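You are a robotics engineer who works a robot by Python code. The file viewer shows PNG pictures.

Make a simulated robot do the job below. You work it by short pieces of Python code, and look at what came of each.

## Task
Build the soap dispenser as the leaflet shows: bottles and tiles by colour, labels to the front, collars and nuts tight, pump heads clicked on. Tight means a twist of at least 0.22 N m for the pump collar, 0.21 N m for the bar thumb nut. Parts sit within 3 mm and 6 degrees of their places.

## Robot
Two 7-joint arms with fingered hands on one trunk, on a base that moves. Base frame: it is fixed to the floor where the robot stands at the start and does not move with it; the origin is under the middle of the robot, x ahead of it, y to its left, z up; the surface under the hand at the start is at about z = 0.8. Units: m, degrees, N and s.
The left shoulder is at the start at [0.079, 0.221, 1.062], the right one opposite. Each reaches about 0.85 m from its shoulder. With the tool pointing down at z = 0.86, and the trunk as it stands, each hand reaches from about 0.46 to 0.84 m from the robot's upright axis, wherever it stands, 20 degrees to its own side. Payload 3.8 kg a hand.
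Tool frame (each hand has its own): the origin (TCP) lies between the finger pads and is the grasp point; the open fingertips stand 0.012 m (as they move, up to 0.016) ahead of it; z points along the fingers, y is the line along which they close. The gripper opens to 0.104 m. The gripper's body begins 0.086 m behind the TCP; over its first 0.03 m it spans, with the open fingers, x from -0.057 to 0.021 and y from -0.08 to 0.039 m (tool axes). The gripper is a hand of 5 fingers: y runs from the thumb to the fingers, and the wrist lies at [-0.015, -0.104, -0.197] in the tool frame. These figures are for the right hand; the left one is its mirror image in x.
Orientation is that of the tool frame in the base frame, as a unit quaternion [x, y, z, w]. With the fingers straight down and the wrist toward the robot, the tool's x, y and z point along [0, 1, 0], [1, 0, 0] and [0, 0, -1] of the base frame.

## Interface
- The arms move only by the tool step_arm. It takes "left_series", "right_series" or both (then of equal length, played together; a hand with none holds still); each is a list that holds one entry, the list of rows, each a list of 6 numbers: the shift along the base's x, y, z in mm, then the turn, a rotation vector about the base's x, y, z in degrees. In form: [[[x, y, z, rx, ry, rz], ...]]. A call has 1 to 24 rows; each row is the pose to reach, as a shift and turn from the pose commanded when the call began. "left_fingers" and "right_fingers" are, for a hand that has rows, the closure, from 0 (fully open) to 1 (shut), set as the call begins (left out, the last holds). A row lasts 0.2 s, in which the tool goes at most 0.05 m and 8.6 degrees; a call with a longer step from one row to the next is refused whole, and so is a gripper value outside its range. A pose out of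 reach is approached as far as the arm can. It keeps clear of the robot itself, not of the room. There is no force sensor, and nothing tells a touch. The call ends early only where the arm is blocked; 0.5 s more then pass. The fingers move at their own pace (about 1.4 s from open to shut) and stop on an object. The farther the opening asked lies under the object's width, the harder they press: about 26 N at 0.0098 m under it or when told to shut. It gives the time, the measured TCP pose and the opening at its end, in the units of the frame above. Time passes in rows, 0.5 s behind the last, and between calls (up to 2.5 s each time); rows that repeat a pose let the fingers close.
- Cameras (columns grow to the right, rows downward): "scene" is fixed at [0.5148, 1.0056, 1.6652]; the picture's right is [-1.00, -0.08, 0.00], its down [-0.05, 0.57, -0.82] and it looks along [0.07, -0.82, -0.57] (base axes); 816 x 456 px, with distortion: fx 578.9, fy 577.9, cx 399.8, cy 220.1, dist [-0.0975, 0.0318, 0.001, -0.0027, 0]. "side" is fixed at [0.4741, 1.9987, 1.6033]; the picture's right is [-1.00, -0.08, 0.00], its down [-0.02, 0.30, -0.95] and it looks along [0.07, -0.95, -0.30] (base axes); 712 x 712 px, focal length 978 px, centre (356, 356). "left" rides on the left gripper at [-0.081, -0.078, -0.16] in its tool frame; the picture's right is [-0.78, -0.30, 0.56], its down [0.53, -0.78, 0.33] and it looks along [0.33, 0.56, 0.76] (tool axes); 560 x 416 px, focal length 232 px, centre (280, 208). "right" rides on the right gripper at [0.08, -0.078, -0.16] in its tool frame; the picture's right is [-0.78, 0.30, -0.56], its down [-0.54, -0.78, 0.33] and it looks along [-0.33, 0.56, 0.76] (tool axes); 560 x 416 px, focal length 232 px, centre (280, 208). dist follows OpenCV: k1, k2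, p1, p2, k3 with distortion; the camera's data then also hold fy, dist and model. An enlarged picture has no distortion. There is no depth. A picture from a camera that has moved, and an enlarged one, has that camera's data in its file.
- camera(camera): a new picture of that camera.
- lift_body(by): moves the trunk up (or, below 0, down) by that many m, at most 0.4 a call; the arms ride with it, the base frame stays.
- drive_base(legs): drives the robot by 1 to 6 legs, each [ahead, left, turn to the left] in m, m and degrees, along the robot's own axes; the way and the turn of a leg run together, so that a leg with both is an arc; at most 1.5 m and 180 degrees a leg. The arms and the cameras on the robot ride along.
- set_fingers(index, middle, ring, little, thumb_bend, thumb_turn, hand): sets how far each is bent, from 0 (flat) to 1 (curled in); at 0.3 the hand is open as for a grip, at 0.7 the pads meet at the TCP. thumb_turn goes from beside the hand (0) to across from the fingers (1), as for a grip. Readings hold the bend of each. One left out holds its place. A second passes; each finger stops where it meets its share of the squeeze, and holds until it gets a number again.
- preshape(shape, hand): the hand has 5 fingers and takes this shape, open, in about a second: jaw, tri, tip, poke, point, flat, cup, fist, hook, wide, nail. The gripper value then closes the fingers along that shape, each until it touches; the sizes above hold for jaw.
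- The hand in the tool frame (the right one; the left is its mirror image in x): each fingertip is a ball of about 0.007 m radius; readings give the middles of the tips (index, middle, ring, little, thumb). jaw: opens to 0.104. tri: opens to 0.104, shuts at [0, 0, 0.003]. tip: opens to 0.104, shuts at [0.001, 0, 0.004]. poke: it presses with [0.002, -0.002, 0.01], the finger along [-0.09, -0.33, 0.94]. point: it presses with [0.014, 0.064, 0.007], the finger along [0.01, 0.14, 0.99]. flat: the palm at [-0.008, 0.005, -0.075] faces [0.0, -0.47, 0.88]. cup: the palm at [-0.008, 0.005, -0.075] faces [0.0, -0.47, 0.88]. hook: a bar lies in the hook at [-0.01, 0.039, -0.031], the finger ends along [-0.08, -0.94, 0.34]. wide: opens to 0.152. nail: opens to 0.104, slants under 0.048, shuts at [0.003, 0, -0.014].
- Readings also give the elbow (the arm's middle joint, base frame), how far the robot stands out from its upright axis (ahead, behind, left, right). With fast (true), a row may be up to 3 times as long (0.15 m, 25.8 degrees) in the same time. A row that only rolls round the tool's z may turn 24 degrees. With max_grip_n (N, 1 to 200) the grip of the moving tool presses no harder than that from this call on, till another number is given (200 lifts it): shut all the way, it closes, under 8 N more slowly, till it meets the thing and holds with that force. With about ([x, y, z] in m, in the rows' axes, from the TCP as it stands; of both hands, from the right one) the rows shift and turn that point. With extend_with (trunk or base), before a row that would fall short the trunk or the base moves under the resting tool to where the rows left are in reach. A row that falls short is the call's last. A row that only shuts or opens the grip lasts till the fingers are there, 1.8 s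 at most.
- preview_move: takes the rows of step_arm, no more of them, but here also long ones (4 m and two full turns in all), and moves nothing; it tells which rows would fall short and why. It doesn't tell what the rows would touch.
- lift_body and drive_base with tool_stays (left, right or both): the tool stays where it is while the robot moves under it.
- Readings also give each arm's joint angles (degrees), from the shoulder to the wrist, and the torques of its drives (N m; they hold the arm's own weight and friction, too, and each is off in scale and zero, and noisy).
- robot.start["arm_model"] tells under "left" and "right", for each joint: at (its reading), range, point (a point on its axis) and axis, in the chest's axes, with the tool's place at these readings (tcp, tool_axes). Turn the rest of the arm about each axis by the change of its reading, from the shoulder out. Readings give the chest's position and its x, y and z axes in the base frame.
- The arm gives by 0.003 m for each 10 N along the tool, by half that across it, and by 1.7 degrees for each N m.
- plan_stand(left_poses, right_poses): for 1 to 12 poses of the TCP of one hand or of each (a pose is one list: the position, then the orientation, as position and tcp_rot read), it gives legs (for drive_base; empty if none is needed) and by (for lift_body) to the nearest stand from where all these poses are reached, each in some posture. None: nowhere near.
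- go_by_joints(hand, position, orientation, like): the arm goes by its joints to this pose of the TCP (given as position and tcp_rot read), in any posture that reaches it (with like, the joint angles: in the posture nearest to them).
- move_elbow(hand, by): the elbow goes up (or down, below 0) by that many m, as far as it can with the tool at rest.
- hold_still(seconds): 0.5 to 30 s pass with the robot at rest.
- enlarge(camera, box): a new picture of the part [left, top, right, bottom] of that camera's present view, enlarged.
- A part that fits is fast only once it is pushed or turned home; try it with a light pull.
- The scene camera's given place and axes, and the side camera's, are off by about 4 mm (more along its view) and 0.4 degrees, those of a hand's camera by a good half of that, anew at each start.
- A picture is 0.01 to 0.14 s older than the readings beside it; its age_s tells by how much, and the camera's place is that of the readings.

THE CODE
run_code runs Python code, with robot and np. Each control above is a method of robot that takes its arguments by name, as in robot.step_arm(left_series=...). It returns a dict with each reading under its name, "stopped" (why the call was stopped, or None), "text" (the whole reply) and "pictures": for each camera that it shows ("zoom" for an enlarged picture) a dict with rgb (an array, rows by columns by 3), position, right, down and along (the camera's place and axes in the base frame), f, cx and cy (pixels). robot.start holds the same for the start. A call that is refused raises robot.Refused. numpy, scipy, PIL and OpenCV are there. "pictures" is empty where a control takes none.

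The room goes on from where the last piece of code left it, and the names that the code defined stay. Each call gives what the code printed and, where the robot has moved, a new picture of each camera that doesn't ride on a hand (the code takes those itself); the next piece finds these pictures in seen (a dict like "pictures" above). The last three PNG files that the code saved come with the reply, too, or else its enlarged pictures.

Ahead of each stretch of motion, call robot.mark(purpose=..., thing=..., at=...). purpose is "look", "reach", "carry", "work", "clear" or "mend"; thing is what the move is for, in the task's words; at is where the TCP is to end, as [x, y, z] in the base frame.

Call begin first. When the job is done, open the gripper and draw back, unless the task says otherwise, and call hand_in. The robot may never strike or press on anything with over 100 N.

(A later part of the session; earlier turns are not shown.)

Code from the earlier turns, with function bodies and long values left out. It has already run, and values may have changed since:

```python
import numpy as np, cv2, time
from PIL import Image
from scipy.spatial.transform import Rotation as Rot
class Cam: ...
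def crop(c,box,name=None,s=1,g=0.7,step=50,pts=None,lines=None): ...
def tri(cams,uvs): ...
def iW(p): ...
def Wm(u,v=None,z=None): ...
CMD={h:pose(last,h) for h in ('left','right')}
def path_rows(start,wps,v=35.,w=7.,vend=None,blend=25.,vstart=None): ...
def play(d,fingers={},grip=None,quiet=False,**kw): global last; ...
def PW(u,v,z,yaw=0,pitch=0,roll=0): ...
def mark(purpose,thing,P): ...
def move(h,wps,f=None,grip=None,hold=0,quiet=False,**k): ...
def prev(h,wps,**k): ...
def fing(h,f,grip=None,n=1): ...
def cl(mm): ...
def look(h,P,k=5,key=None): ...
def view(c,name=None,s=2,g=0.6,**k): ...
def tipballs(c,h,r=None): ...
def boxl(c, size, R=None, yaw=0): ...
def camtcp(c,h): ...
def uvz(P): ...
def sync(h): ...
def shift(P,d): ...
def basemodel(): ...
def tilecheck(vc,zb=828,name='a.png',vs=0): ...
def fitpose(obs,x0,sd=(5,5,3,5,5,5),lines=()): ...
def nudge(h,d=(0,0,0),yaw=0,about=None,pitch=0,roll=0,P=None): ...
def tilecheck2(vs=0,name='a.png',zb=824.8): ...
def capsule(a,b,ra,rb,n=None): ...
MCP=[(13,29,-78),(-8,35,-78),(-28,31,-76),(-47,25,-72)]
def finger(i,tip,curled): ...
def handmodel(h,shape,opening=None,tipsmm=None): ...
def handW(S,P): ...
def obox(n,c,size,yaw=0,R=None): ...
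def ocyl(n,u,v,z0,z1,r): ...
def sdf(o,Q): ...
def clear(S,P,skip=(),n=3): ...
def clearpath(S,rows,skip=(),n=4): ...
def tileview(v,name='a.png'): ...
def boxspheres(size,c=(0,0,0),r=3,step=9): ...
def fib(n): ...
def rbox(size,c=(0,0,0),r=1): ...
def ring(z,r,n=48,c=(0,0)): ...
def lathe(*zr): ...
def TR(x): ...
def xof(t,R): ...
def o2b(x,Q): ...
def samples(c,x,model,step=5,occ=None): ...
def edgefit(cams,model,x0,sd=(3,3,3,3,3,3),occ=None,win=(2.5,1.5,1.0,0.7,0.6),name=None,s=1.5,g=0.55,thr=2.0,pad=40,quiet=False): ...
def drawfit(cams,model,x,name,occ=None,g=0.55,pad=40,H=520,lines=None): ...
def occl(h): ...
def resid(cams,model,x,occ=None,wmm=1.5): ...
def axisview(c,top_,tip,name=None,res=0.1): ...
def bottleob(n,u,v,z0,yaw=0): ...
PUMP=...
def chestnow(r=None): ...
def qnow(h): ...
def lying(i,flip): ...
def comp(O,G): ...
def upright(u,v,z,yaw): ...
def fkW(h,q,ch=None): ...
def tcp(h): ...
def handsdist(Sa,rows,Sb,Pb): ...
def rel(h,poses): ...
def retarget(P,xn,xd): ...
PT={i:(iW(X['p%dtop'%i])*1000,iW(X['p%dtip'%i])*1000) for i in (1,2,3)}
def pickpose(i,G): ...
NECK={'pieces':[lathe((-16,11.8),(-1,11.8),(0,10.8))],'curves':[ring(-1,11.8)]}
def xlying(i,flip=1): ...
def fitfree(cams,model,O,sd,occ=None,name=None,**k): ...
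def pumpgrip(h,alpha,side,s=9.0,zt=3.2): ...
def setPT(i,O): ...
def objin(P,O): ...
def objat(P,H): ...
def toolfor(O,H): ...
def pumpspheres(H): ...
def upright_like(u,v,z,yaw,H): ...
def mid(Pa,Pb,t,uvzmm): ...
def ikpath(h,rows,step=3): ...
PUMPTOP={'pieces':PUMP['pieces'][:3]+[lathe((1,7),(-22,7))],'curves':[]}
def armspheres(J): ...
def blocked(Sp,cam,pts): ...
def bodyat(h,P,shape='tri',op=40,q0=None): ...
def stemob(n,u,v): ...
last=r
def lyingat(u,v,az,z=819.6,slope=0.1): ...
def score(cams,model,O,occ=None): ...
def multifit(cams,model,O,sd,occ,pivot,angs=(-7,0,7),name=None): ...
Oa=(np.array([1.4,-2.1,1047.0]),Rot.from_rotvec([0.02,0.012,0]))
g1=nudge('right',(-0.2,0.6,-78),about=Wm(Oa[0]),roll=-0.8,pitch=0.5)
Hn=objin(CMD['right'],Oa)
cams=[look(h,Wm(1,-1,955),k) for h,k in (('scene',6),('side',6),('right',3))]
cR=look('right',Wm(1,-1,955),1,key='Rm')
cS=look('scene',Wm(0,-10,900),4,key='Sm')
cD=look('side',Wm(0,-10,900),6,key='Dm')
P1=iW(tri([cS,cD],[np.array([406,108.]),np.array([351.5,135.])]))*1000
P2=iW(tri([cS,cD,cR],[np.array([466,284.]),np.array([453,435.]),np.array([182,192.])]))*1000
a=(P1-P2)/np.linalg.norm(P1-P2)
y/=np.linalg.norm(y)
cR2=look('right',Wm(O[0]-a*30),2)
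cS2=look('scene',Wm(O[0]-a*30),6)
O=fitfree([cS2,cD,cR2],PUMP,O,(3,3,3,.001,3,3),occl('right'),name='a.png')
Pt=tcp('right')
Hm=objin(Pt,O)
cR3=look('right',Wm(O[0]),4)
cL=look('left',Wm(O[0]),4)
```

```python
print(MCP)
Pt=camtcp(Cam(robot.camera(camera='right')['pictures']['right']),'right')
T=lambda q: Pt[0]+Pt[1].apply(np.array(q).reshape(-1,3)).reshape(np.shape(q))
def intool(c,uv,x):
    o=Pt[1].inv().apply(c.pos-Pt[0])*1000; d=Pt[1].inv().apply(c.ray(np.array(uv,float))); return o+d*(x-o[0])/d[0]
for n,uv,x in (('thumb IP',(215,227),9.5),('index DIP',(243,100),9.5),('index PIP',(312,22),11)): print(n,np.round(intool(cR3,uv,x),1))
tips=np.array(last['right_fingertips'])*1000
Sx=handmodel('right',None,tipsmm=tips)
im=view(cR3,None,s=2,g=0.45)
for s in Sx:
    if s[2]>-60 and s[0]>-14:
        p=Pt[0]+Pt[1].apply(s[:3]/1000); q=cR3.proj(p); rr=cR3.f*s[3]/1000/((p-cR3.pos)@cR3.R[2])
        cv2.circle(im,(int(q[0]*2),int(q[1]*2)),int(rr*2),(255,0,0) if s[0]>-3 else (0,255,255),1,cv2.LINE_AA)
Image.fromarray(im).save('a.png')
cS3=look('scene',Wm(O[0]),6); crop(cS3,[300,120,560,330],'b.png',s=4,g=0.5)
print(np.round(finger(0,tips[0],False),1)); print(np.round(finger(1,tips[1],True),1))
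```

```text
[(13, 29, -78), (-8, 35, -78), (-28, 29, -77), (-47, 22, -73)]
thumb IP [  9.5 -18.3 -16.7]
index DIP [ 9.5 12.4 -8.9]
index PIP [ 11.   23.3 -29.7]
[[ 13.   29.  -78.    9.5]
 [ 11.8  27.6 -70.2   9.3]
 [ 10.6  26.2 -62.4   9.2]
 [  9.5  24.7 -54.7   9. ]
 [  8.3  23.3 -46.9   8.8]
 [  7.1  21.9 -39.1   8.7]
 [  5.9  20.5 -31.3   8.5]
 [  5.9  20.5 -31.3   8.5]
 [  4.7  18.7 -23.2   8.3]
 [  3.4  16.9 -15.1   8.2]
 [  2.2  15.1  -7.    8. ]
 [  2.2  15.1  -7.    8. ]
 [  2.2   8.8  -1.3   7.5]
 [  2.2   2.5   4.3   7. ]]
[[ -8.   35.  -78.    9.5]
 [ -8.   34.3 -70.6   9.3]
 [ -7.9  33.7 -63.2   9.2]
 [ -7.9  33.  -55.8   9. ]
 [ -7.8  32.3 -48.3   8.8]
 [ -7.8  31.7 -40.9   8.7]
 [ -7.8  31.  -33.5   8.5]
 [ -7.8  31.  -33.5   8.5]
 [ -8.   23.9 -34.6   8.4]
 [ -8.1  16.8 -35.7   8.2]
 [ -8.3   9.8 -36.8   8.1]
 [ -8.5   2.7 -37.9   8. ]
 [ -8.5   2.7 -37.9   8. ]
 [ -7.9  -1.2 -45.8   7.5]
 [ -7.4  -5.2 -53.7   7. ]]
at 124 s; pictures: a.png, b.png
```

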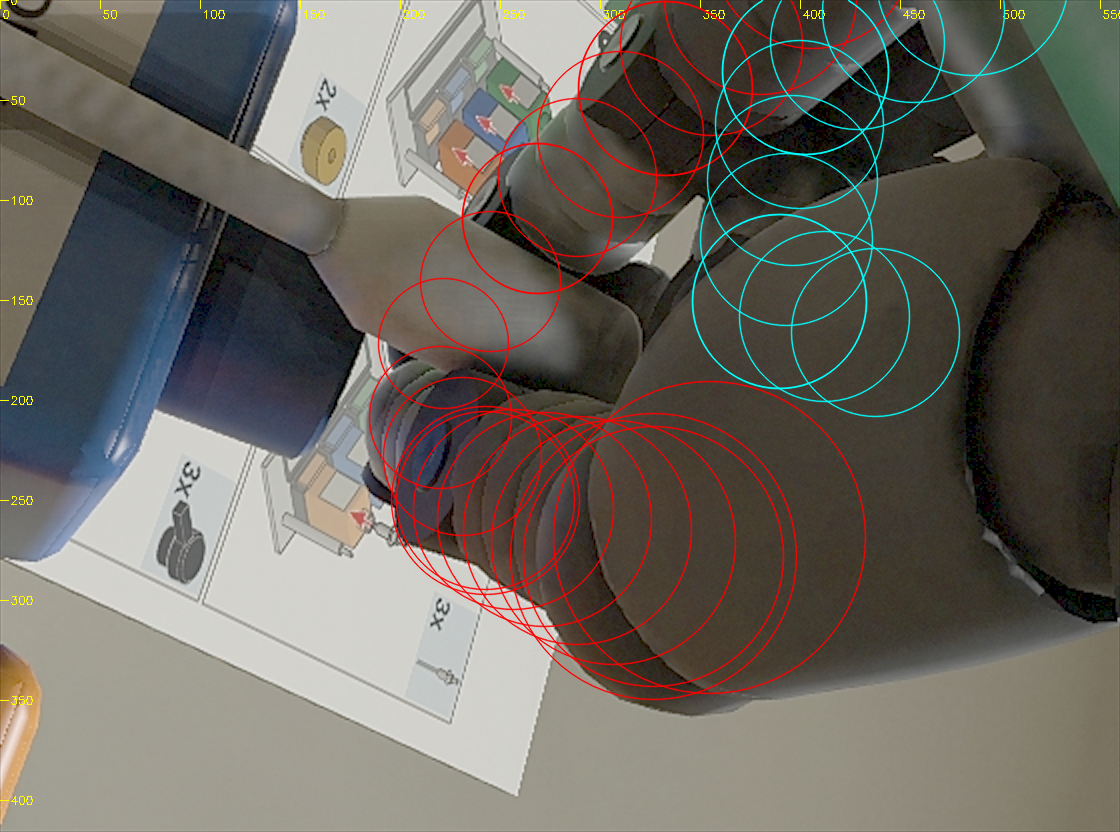

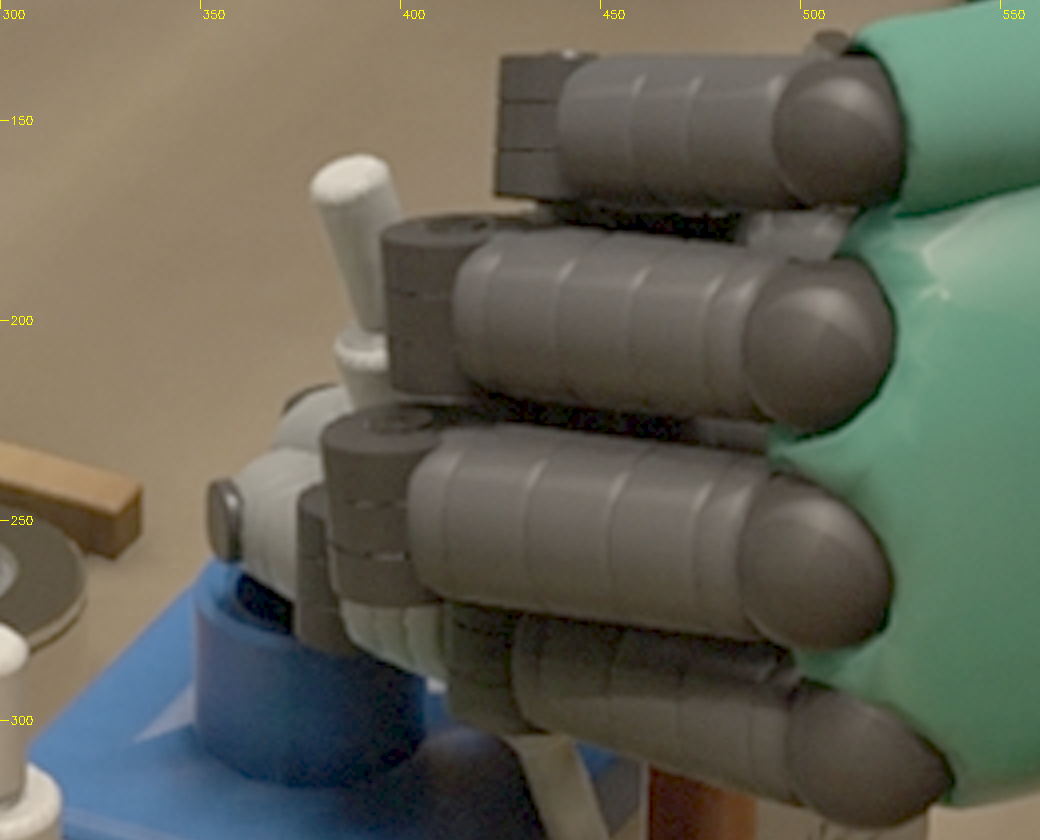

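```python
g2=shift(CMD['right'],(3,-1,86))
mark('mend','pump',g2)
r=move('right',[shift(CMD['right'],(0,-1,45)),g2],v=14,vend=5,vstart=5)
O=objat(tcp('right'),Hm); print(O[0],O[1].apply([0,0,1]))
cS=look('scene',Wm(-5,0,1000),5); cD=look('side',Wm(-5,0,1000),6); cR=look('right',Wm(-10,0,1000),2)
view(cS,'a.png',s=1.5); view(cD,'b.png',s=1.2); view(cR,'c.png',s=1.6)
```

```text
right uvz [   1.4   -0.6 1044.1] yaw/pitch/roll [ 69.4  16.2 -75.1] open 0.0 tip q [60.7, 42.2, -81.1, 128.9, -13.3, -51.8, -0.4]
   err mm [-0.2  0.3 -0.9] deg [-0.02  0.25  0.04] t 125.8
[ -11.3973   -1.8845 1051.5318] [0.3399 0.0285 0.94  ]
at 126 s; pictures: scene, side, a.png, b.png, c.png
```

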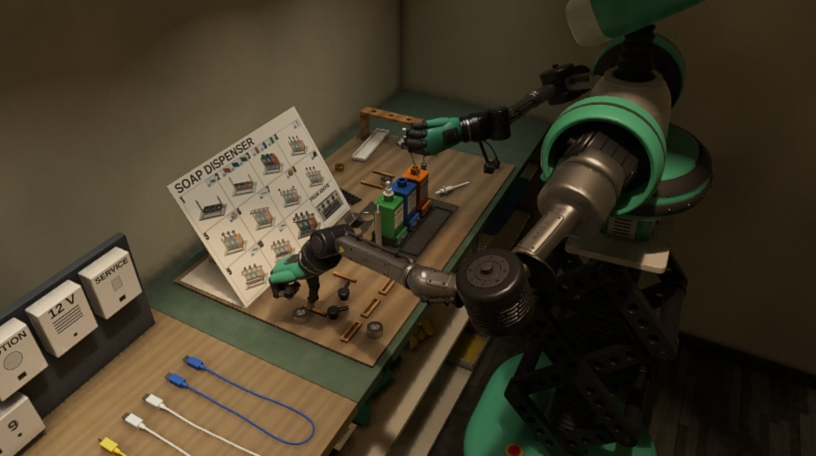

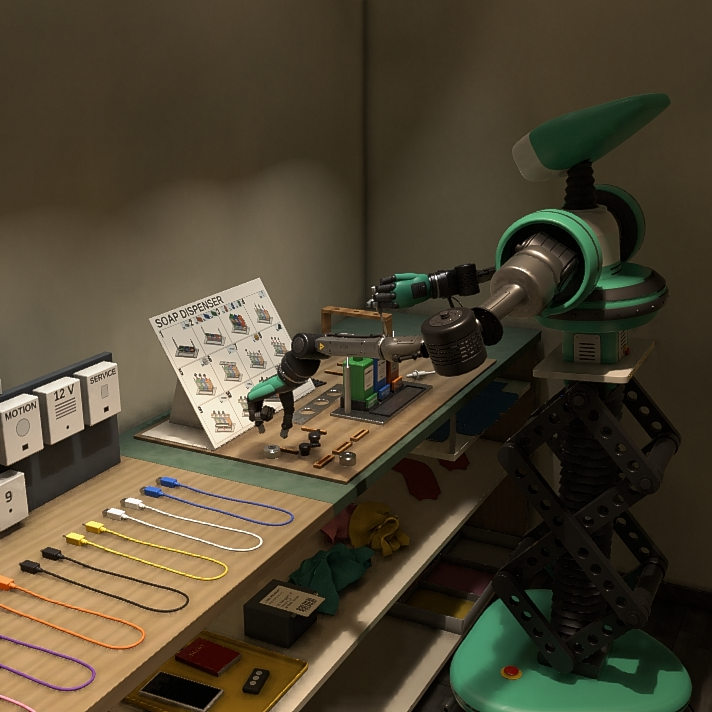

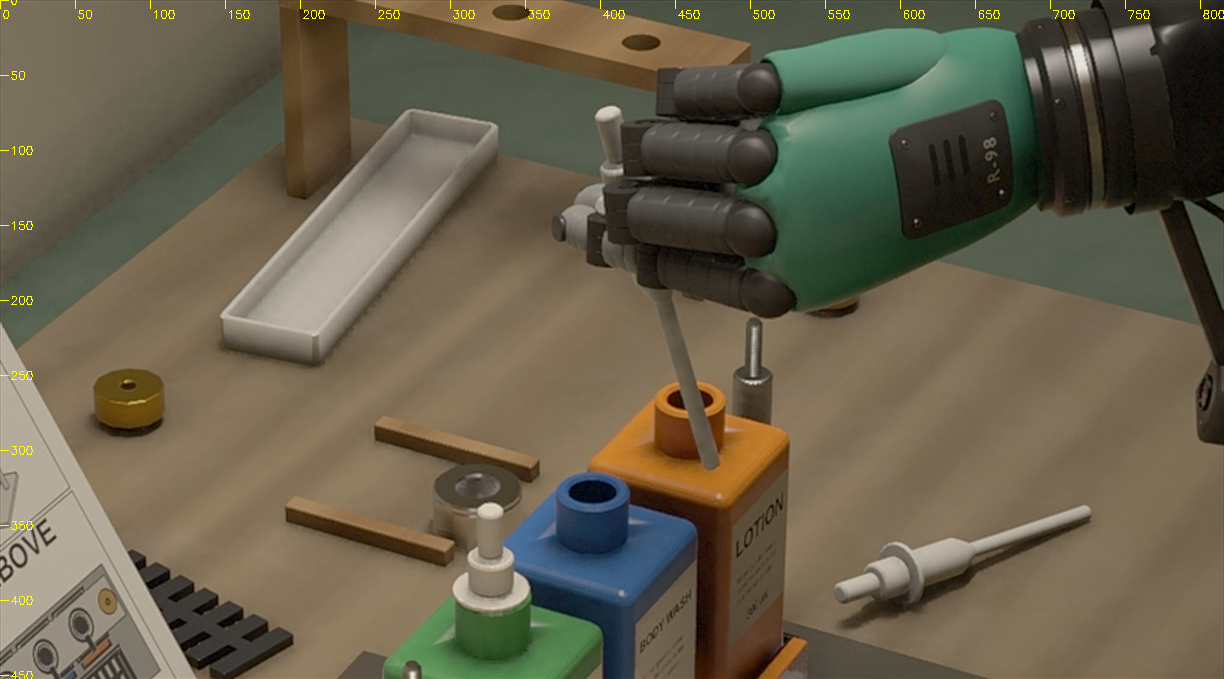

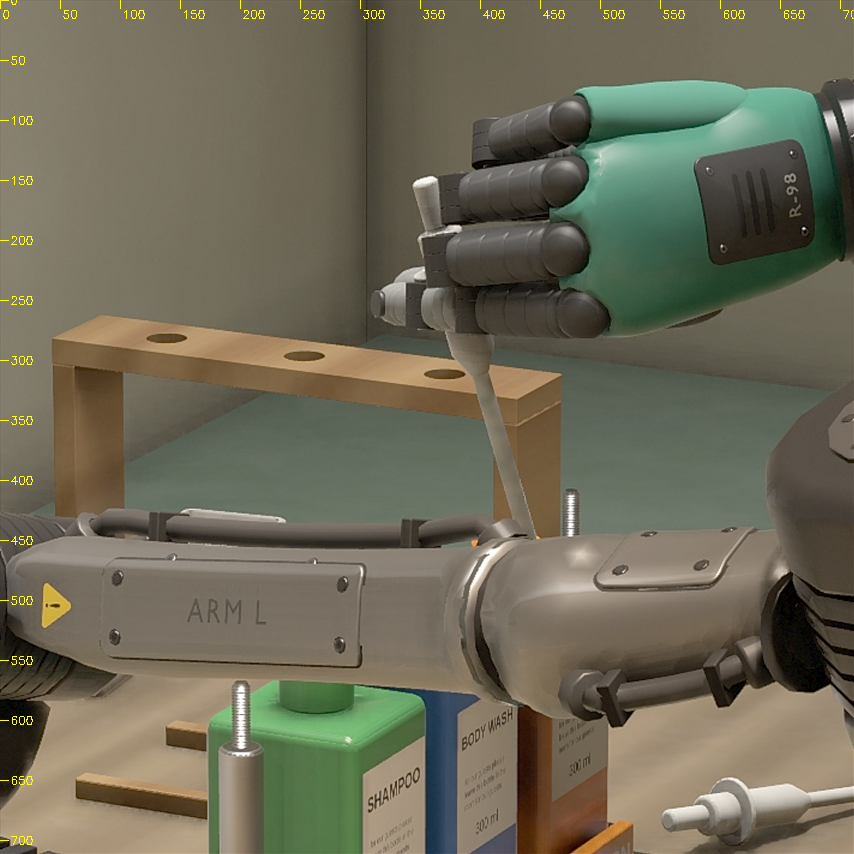

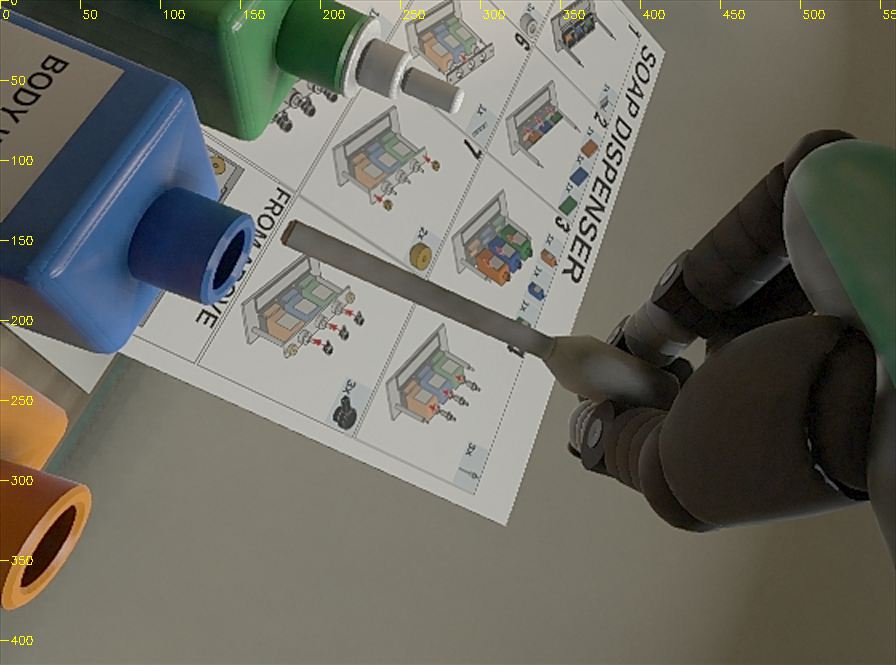

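```python
def handonly(h): return handmodel(h,None,tipsmm=np.array(last[h+'_fingertips'])*1000)
def occ2(): return np.vstack([occl('right'),occl('left')])
O=fitfree([cS,cD,cR],PUMP,O,(3,3,3,.001,3,3),occl('right'),name='a.png')
Pt=tcp('right'); H3=objin(Pt,O); print(H3[0],H3[1].apply([0,0,1]))
xn=edgefit([cS,cR],NECK,(1,-1.2,943.2,0,0,0),(2,2,1,.001,.001,.001),occl('right'),name='b.png')
Sh=handonly('right')
for yaw in (70,78,85,95):
    g=toolfor(upright_like(1.0,-1.2,943.2+95+7,yaw,H3),H3); gd=shift(g,(0,0,-84))
    print(yaw,uvz(g),clear(Sh,g),clear(Sh,gd)); ikpath('right',path_rows(CMD['right'],[g,gd]))
```

```text
fit [ -12.42   -1.33 1051.37] axis [0.2837 0.0566 0.9572] moved [-1.02  0.56 -0.16  0.    3.39 -1.68]
[ -3.9145  -1.1246 -15.0191] [-0.9882  0.1496  0.034 ]
fit [  1.65  -2.69 942.74   0.    -0.    -0.  ] sd [0.1  0.07 0.08 0.   0.   0.  ] n [88, 96]
70 [  15.79   -4.86 1042.01  -32.94  102.79  -81.18] [(61.5, 'p_greenc', (10, 26, -62)), (74.0, 'p_greenb', (10, 26, -62)), (83.7, 'p_greena', (11, 27, -70))] [(4.2, 'b_blueN', (1, -20, -17)), (13.9, 'b_blue', (3, -29, -46)), (15.0, 'b_green', (10, 26, -62))]
ik margin/elbow z 16/1071 25/1016 36/986 38/977 [ 32.  26. -73. 106. -65. -56.  11.]
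78 [  16.15   -2.76 1042.01  -24.94  102.79  -81.18] [(65.1, 'p_greenc', (9, 24, -54)), (77.2, 'p_greenb', (9, 24, -54)), (83.9, 'b_blueN', (3, -29, -46))] [(4.2, 'b_blueN', (1, -20, -17)), (12.8, 'b_blue', (3, -29, -46)), (17.1, 'b_green', (9, 24, -54))]
ik margin/elbow z 17/1071 27/1018 36/993 36/988 [ 33.  31. -73. 108. -66. -47.  15.]
85 [  16.23   -0.91 1042.01  -17.94  102.79  -81.18] [(67.9, 'p_greenc', (8, 23, -46)), (79.8, 'p_greenb', (8, 23, -46)), (83.9, 'b_blueN', (3, -29, -46))] [(4.2, 'b_blueN', (1, -20, -17)), (12.0, 'b_blue', (3, -29, -46)), (17.2, 'b_orange', (3, -29, -46))]
ik margin/elbow z 17/1073 26/1025 35/1000 35/996 [ 33.  34. -72. 109. -68. -38.  21.]
95 [  15.95    1.73 1042.01   -7.94  102.79  -81.18] [(71.0, 'p_greenc', (5, 20, -31)), (82.8, 'p_greenb', (7, 21, -39)), (84.0, 'b_blueN', (3, -29, -46))] [(4.3, 'b_blueN', (1, -20, -17)), (11.8, 'b_blue', (3, -29, -46)), (13.7, 'b_orange', (4, -29, -53))]
ik margin/elbow z 17/1077 26/1032 35/1001 35/999 [ 30.  38. -66. 109. -80. -23.  33.]
at 126 s; pictures: a.png, b.png
```

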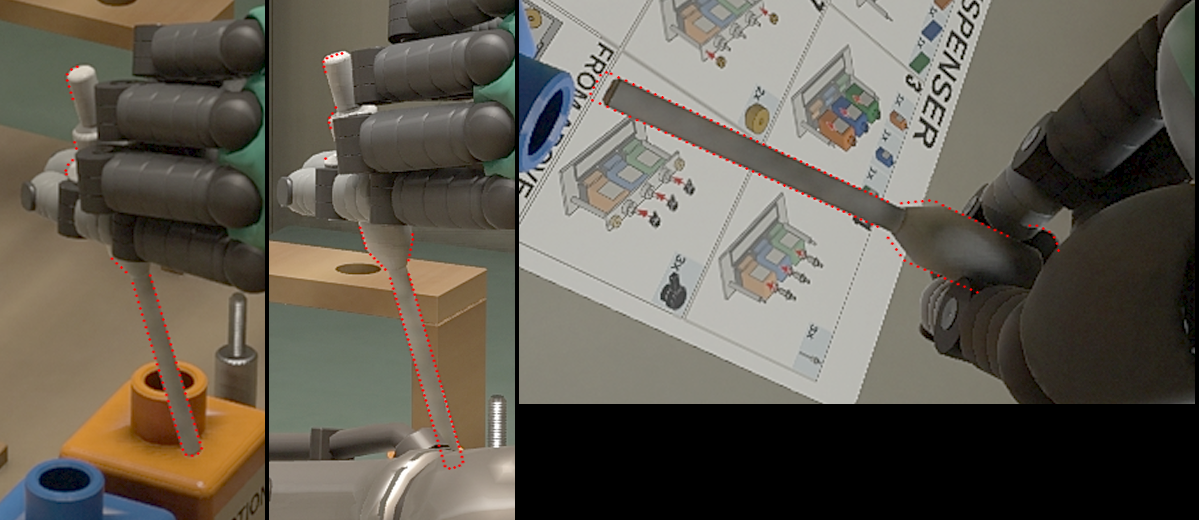

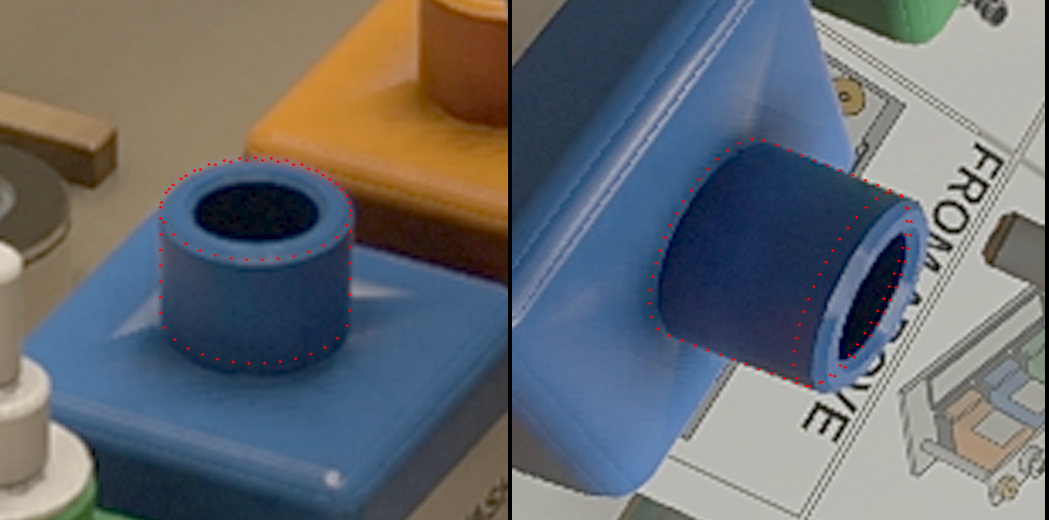

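```python
g=toolfor(upright_like(1.3,-2.0,943.2+95+6,74,H3),H3)
mark('mend','pump',g)
r=move('right',[g],v=18,w=3.5,vend=3,vstart=5)
def tipcheck(h,H,neck,extra=()):
    O=objat(tcp(h),H)
    cS=look('scene',Wm(neck[0],neck[1],995),5); cD=look('side',Wm(neck[0],neck[1],995),6); cR=look(h,Wm(neck[0],neck[1],985),2)
    O=fitfree([cS,cD,cR],PUMP,O,(3,3,1.5,.001,4,4),occl(h),name='a.png'); print('tip',np.round(O[0]-95*O[1].apply([0,0,1]),1))
    cS2=look('scene',Wm(neck[0],neck[1],948),6); cR2=look(h,Wm(neck[0],neck[1],948),5)
    return O,cS2,cR2
O,cS2,cR2=tipcheck('right',H3,(1.3,-2))
xn=edgefit([cS2,cR2],NECK,(1.3,-2,943.2,0,0,0),(2,2,1,.001,.001,.001),occl('right'),name='b.png',pad=70)
```

```text
right uvz [  16.6   -3.9 1040.8] yaw/pitch/roll [-29.1 102.7 -80.9] open 0.0 tip q [50.9, 32.4, -82.8, 118.9, -46.3, -63.0, 6.8]
   err mm [ 0.3  0.7 -0.2] deg [ 0.26 -0.14 -0.18] t 127.9
fit [   1.84   -2.26 1044.15] axis [-0.0053 -0.0055  1.    ] moved [ 0.21 -0.15  0.12 -0.    0.21  0.12]
tip [  2.3  -1.7 949.2]
fit [  1.79  -3.09 943.53  -0.    -0.     0.  ] sd [0.11 0.06 0.06 0.   0.   0.  ] n [70, 72]
at 128 s; pictures: scene, side, a.png, b.png
```

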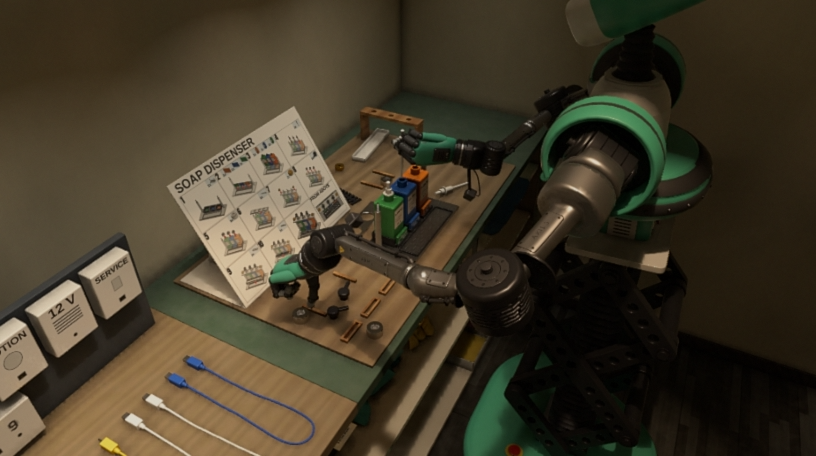

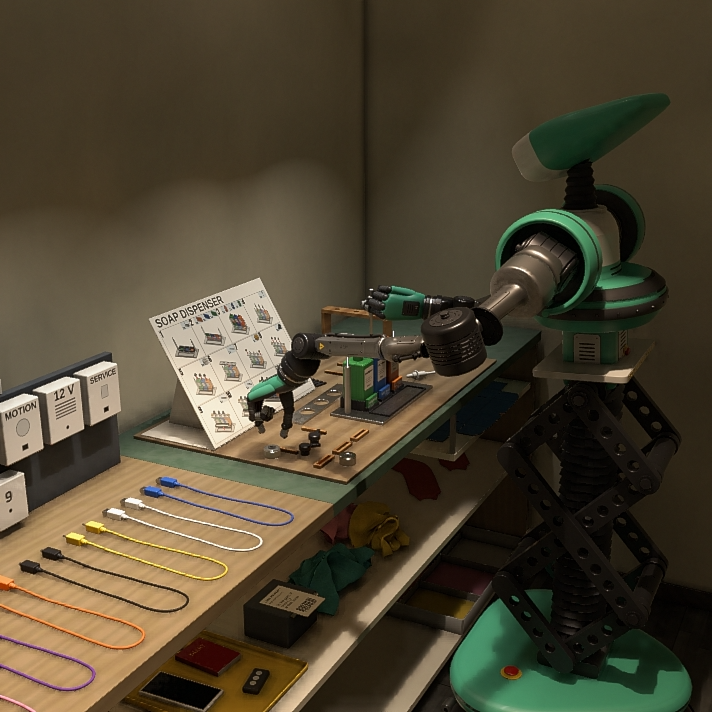

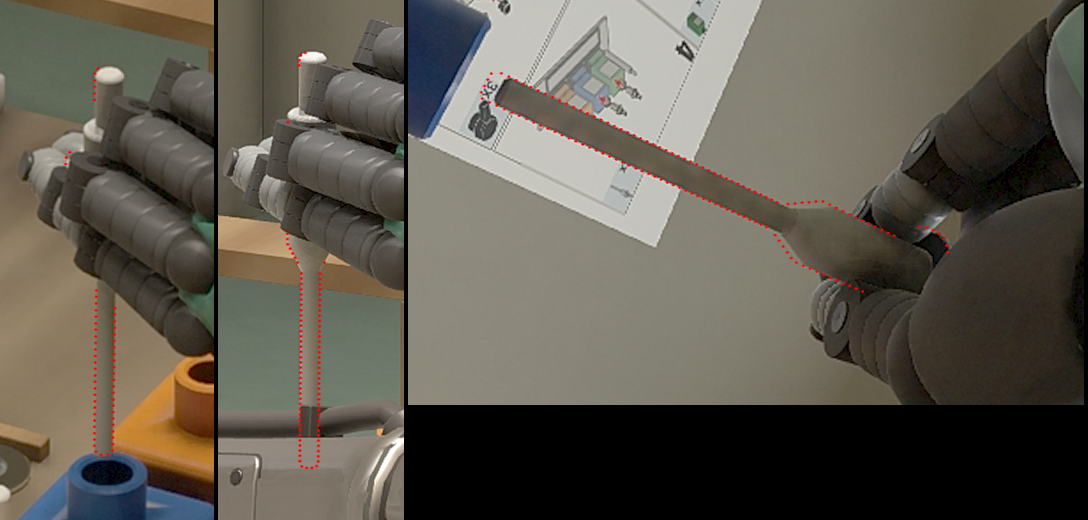

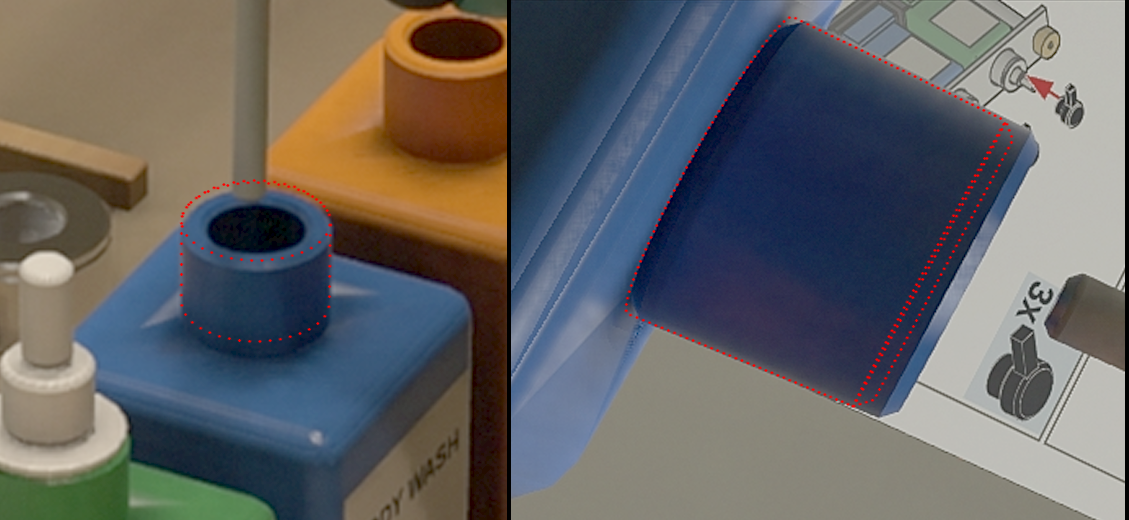

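```python
mark('carry','pump',shift(CMD['right'],(0,0,-84)))
r=move('right',[shift(CMD['right'],(-0.4,-0.8,-5)),shift(CMD['right'],(-0.5,-1.0,-20))],v=5,vend=5,vstart=3,blend=3)
O,cS2,cR2=tipcheck('right',H3,(1.3,-2))
Image.fromarray(np.hstack([view(cS2,s=1)[:416],view(cR2,s=1)])).save('b.png')
```

```text
right uvz [  16.    -6.5 1020.4] yaw/pitch/roll [-28.7 102.5 -81.1] open 0.0 tip q [50.2, 32.7, -84.6, 116.9, -49.0, -62.5, 9.8]
   err mm [ 0.2 -0.9 -0.6] deg [0.08 0.   0.03] t 129.3
fit [   1.92   -3.84 1024.65] axis [-0.002 -0.004  1.   ] moved [0.51 0.35 0.86 0.   0.14 0.2 ]
tip [  2.1  -3.5 929.7]
at 129 s; pictures: scene, side, a.png, b.png
```

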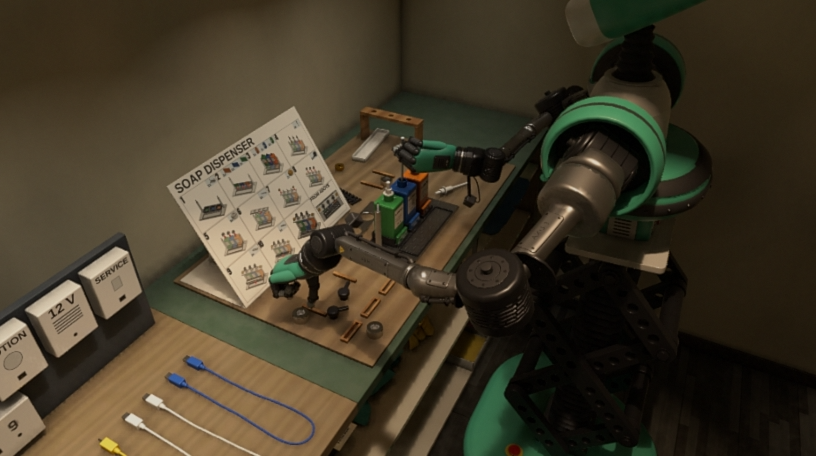

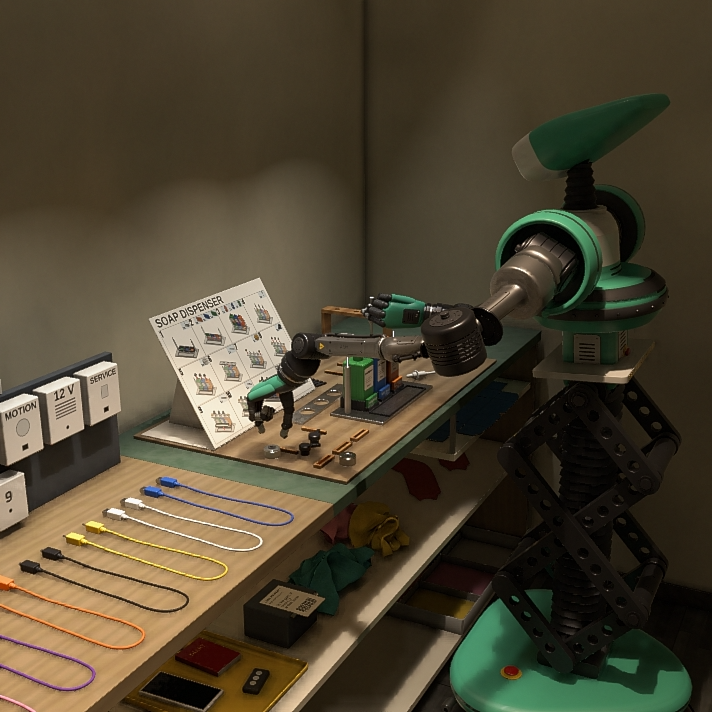

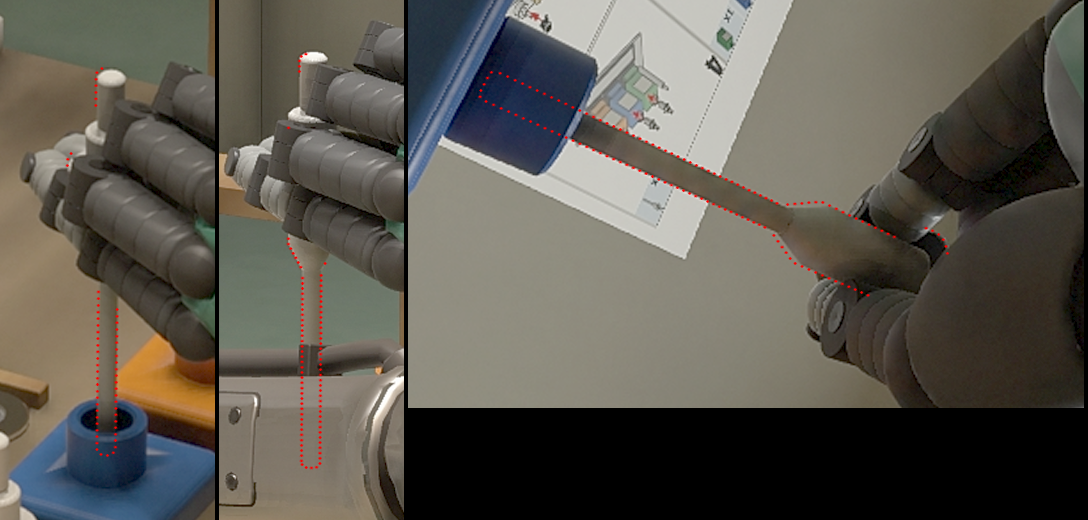

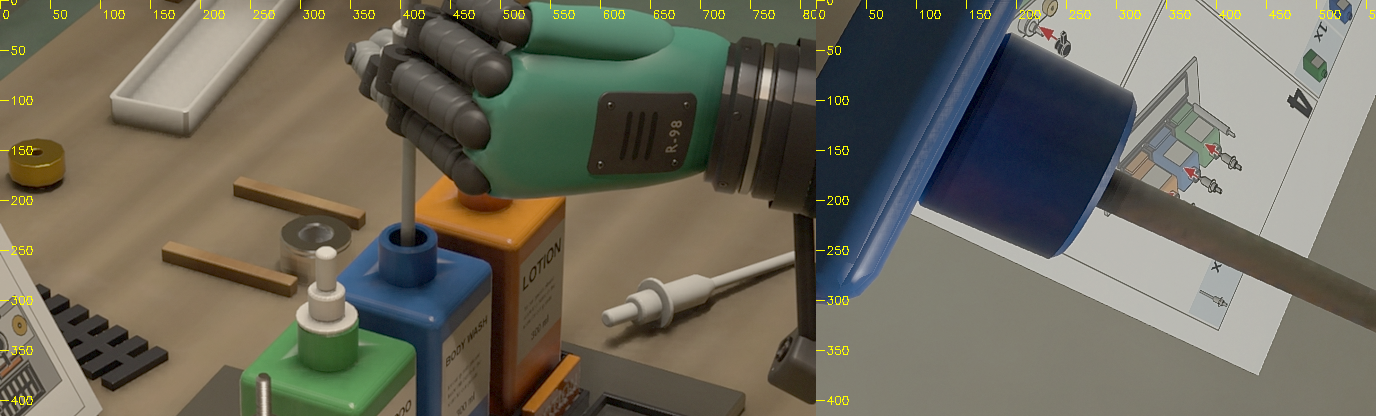

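```python
gd=shift(CMD['right'],(0,0.8,-60))
Sh=handonly('right'); print(clear(Sh,gd),clear(handmodel('right','tip',36),gd))
print('cam',iW(gd[0]+gd[1].apply([0.088,-0.086,-0.170]))*1000)
r=move('right',[gd],v=14,vend=4,vstart=6)
cS2=look('scene',Wm(1,-2,950),6); cR2=look('right',Wm(1,-2,950),4)
Image.fromarray(np.hstack([view(cS2,s=1.3)[:540],view(cR2,s=1.3)[:540]])).save('b.png')
```

```text
[(7.3, 'b_blueN', (1, -20, -17)), (16.2, 'b_blue', (3, -29, -46)), (18.9, 'b_green', (10, 26, -62))] [(10.8, 'p_greenb', (4, 39, -31)), (12.4, 'p_greena', (6, 37, -39)), (13.7, 'p_greenc', (4, 39, -31))]
cam [-164.1812  -27.0756  855.4177]
right uvz [ 15.6  -4.7 959.9] yaw/pitch/roll [-29.2 102.9 -81.1] open 0.0 tip q [46.4, 30.6, -88.0, 108.4, -58.3, -61.6, 18.3]
   err mm [-0.2  0.1 -1.1] deg [ 0.09 -0.07 -0.16] t 130.9
at 131 s; pictures: scene, side, b.png
```

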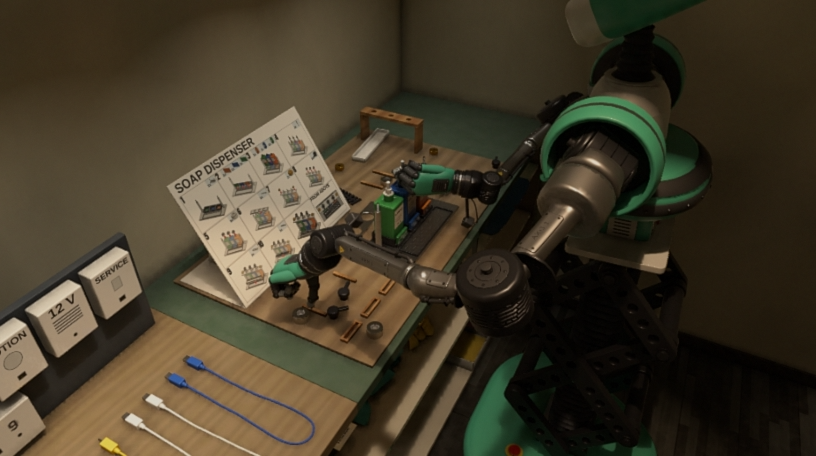

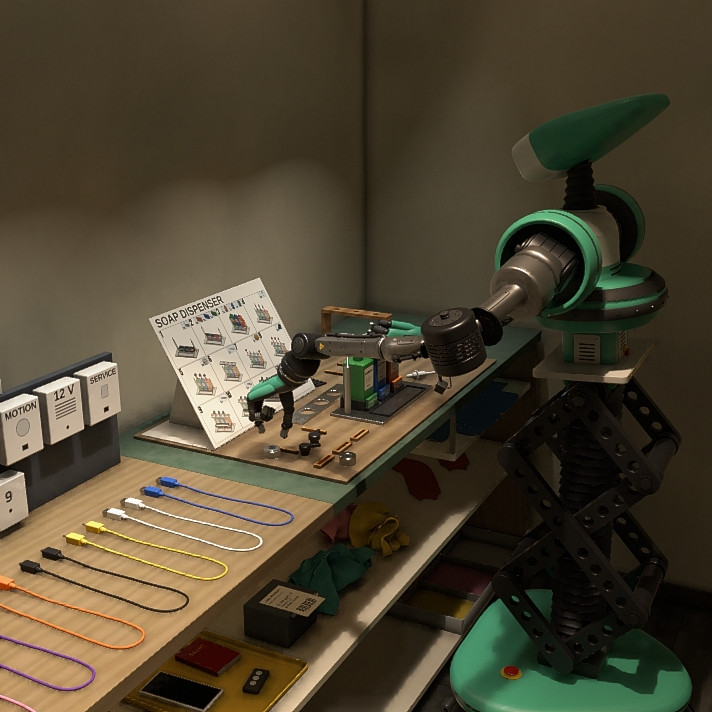

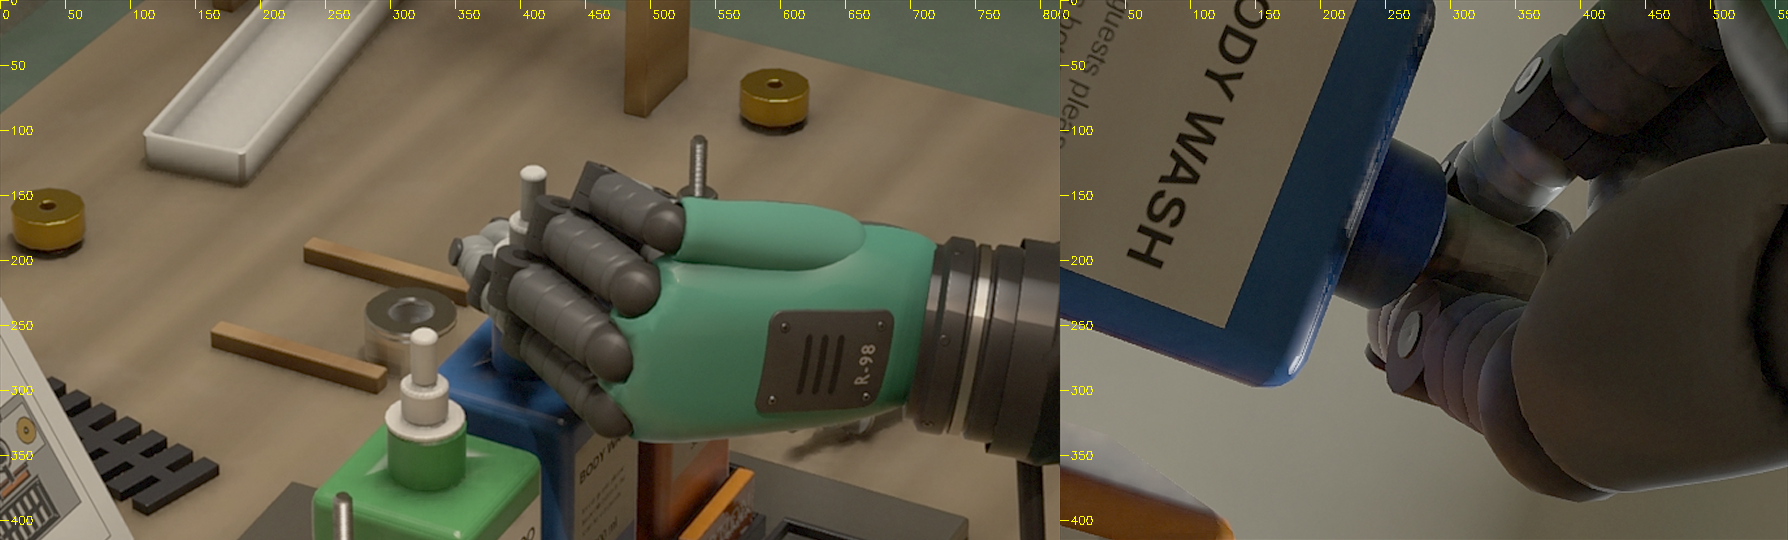

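```python
mark('clear','pump',CMD['right'])
r=fing('right',cl(34),n=1)
cS2=look('scene',Wm(1,-2,950),6); cR2=look('right',Wm(1,-2,950),4)
Image.fromarray(np.hstack([view(cS2,s=1.3)[:540],view(cR2,s=1.3)[:540]])).save('b.png')
stemob('p_blue',1.3,-2)
G2=pumpgrip('right',75,'A',s=-11.5); P2=pickpose(2,G2); print(PT[2],uvz(P2))
Sh=handmodel('right','tip',34)
hov=shift(P2,(0,0,40))
c0=CMD['right']
for wps in ([shift(c0,(-18,0,22)),mid(c0,hov,0.25,(-45,-45,1010)),mid(c0,hov,0.75,(-70,-170,975)),hov],
            [shift(c0,(-25,0,20)),mid(c0,hov,0.2,(-55,-40,995)),mid(c0,hov,0.7,(-75,-160,945)),hov]):
    rows=path_rows(c0,wps); print(len(rows),clearpath(Sh,rows,n=6)); ikpath('right',rows)
print(clear(Sh,P2,n=5))
```

```text
right uvz [ 15.5  -4.6 960.2] yaw/pitch/roll [-29.2 102.9 -81.1] open 0.0342 tip q [46.4, 30.6, -88.0, 108.5, -58.2, -61.6, 18.2]
   err mm [-0.3  0.2 -0.8] deg [ 0.09 -0.07 -0.16] t 132.8
(array([ -22.8969, -154.5228,  823.1087]), array([ -74.8623, -267.4358,  810.5573])) [ -40.32 -192.38  822.11  -24.71   -0.     -9.23]
19 [(11.5, 'p_bluec', (1, 22, 5), 1), (17.4, 'p_blueb', (0, -22, 5), 0), (19.6, 'p_greenc', (4, 38, -31), 0), (22.8, 'p_greenb', (4, 38, -31), 0), (24.3, 'p_bluea', (0, -22, 5), 0), (27.9, 'b_blueN', (0, -22, 5), 0)]
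ik margin/elbow z 31/1005 22/969 17/937 14/924 11/922 19/924 19/926 18/927 [  9.   5. -21. 116. -26. -97.  35.]
19 [(8.6, 'p_bluec', (1, 22, 5), 1), (15.9, 'p_blueb', (0, -22, 5), 0), (21.4, 'p_greenc', (4, 38, -31), 0), (22.0, 'p_bluea', (0, -22, 5), 0), (22.9, 'p_greenb', (4, 38, -31), 0), (25.7, 'b_blueN', (0, -22, 5), 0)]
ik margin/elbow z 31/1004 21/965 17/937 15/924 12/922 21/923 19/926 18/927 [  9.   5. -21. 116. -26. -97.  35.]
[(1.8, 'board', (1, 22, 5)), (34.3, 'base', (0, -31, -12)), (37.0, 'postR', (10, 3, -94)), (43.6, 'studR', (9, -3, -98)), (44.5, 'b_orange', (88, -86, -170))]
at 133 s; pictures: scene, side, b.png
```

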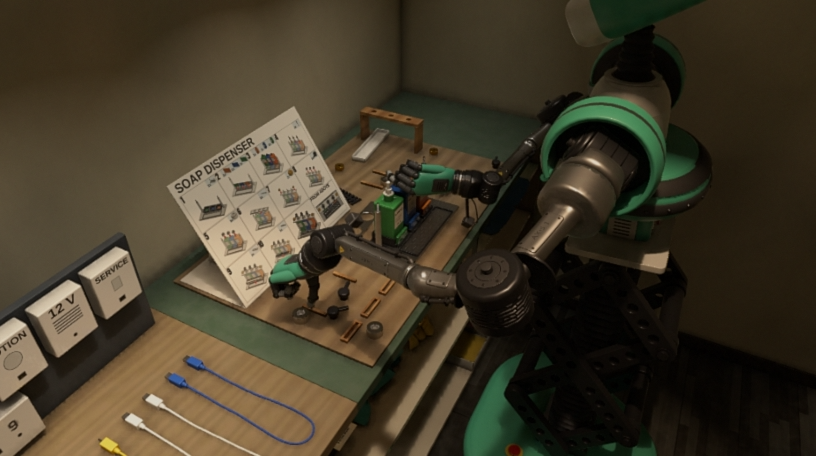

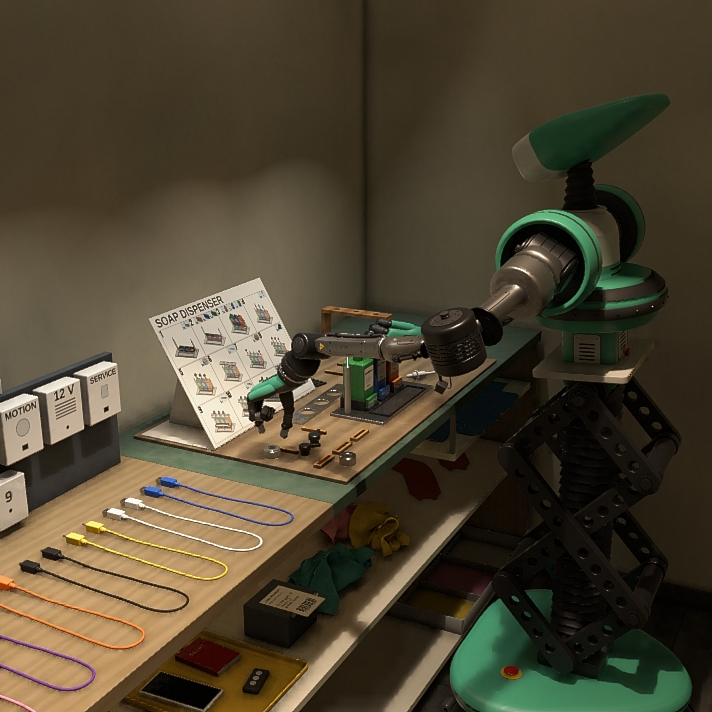

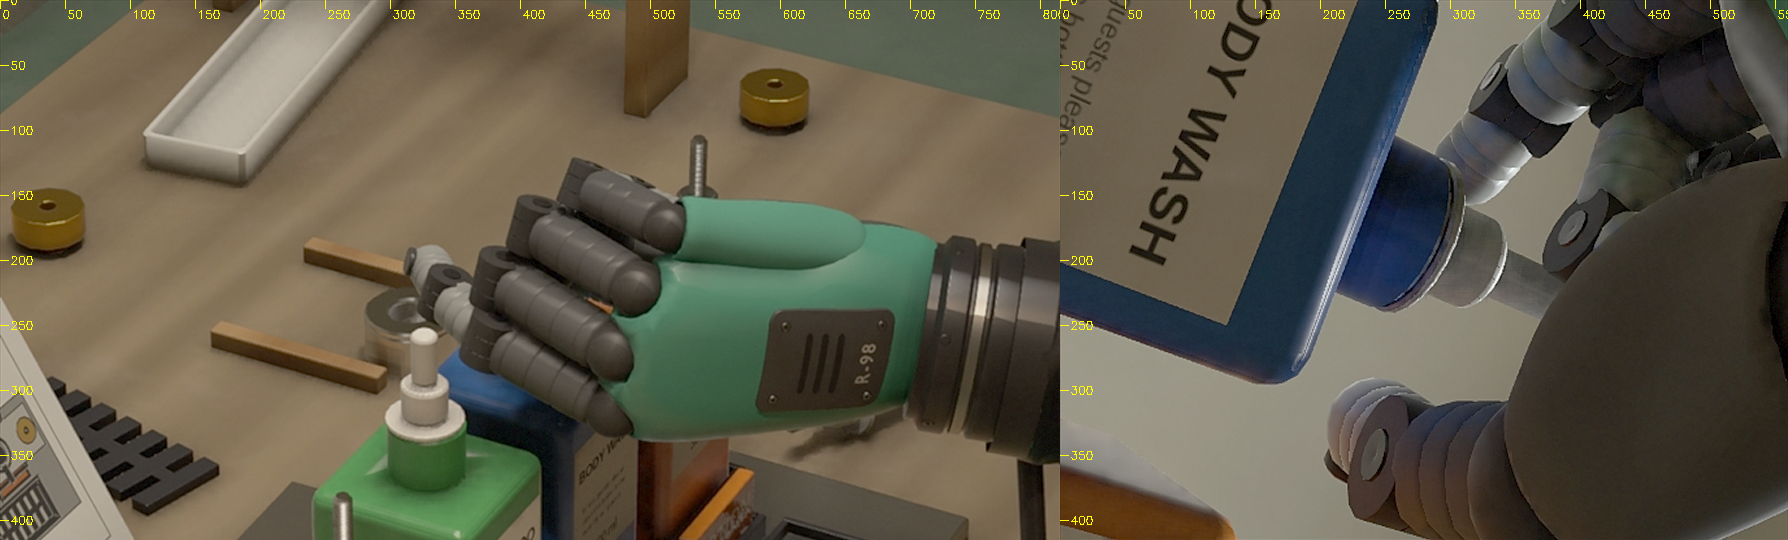

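```python
wps=[shift(c0,(-14,0,26)),mid(c0,hov,0.25,(-45,-45,1010)),mid(c0,hov,0.75,(-70,-170,965)),hov]
rows=path_rows(c0,wps); print(len(rows),clearpath(Sh,rows,n=4))
prev('right',wps)
mark('reach','pump',P2)
r=move('right',wps,f=cl(34))
t,b=PT[2]; O=lyingat(*(lying(2,1)[0][:2]),np.degrees(np.arctan2(t[1]-b[1],t[0]-b[0])))
cS=look('scene',Wm(O[0]),6); cD=look('side',Wm(O[0]),6); cR=look('right',Wm(O[0]-O[1].apply([0,0,25])),2)
O=fitfree([cS,cD,cR],PUMP,O,(3,3,.3,3,.001,.001),occl('right'),name='a.png'); 
print(lying(2,1)[0])
```

```text
19 [(14.3, 'p_bluec', (1, 22, 5), 0), (18.4, 'p_greenc', (4, 38, -31), 0), (19.1, 'p_blueb', (0, -22, 5), 0), (23.1, 'p_greenb', (4, 38, -31), 0)]
every row is in reach
right fingertips at the last pose, as now bent (base frame): [[0.512, -0.353, 0.859], [0.493, -0.331, 0.911], [0.48, -0.339, 0.922], [0.472, -0.345, 0.93], [0.479, -0.316, 0.86]]
right uvz [ -41.8 -192.   861.1] yaw/pitch/roll [-24.8   0.   -9.5] open 0.0343 tip q [15.1, 17.6, -30.2, 116.2, -14.7, -101.4, 48.0]
   err mm [-1.5  0.4 -1. ] deg [-0.23  0.1  -0.09] t 137.3
fit [ -34.97 -183.35  819.3 ] axis [0.4105 0.9064 0.1   ] moved [ 0.62 -1.26 -0.3   0.35 -0.   -0.  ]
[ -35.5837 -182.0892  820.0445]
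at 137 s; pictures: scene, side, a.png
```

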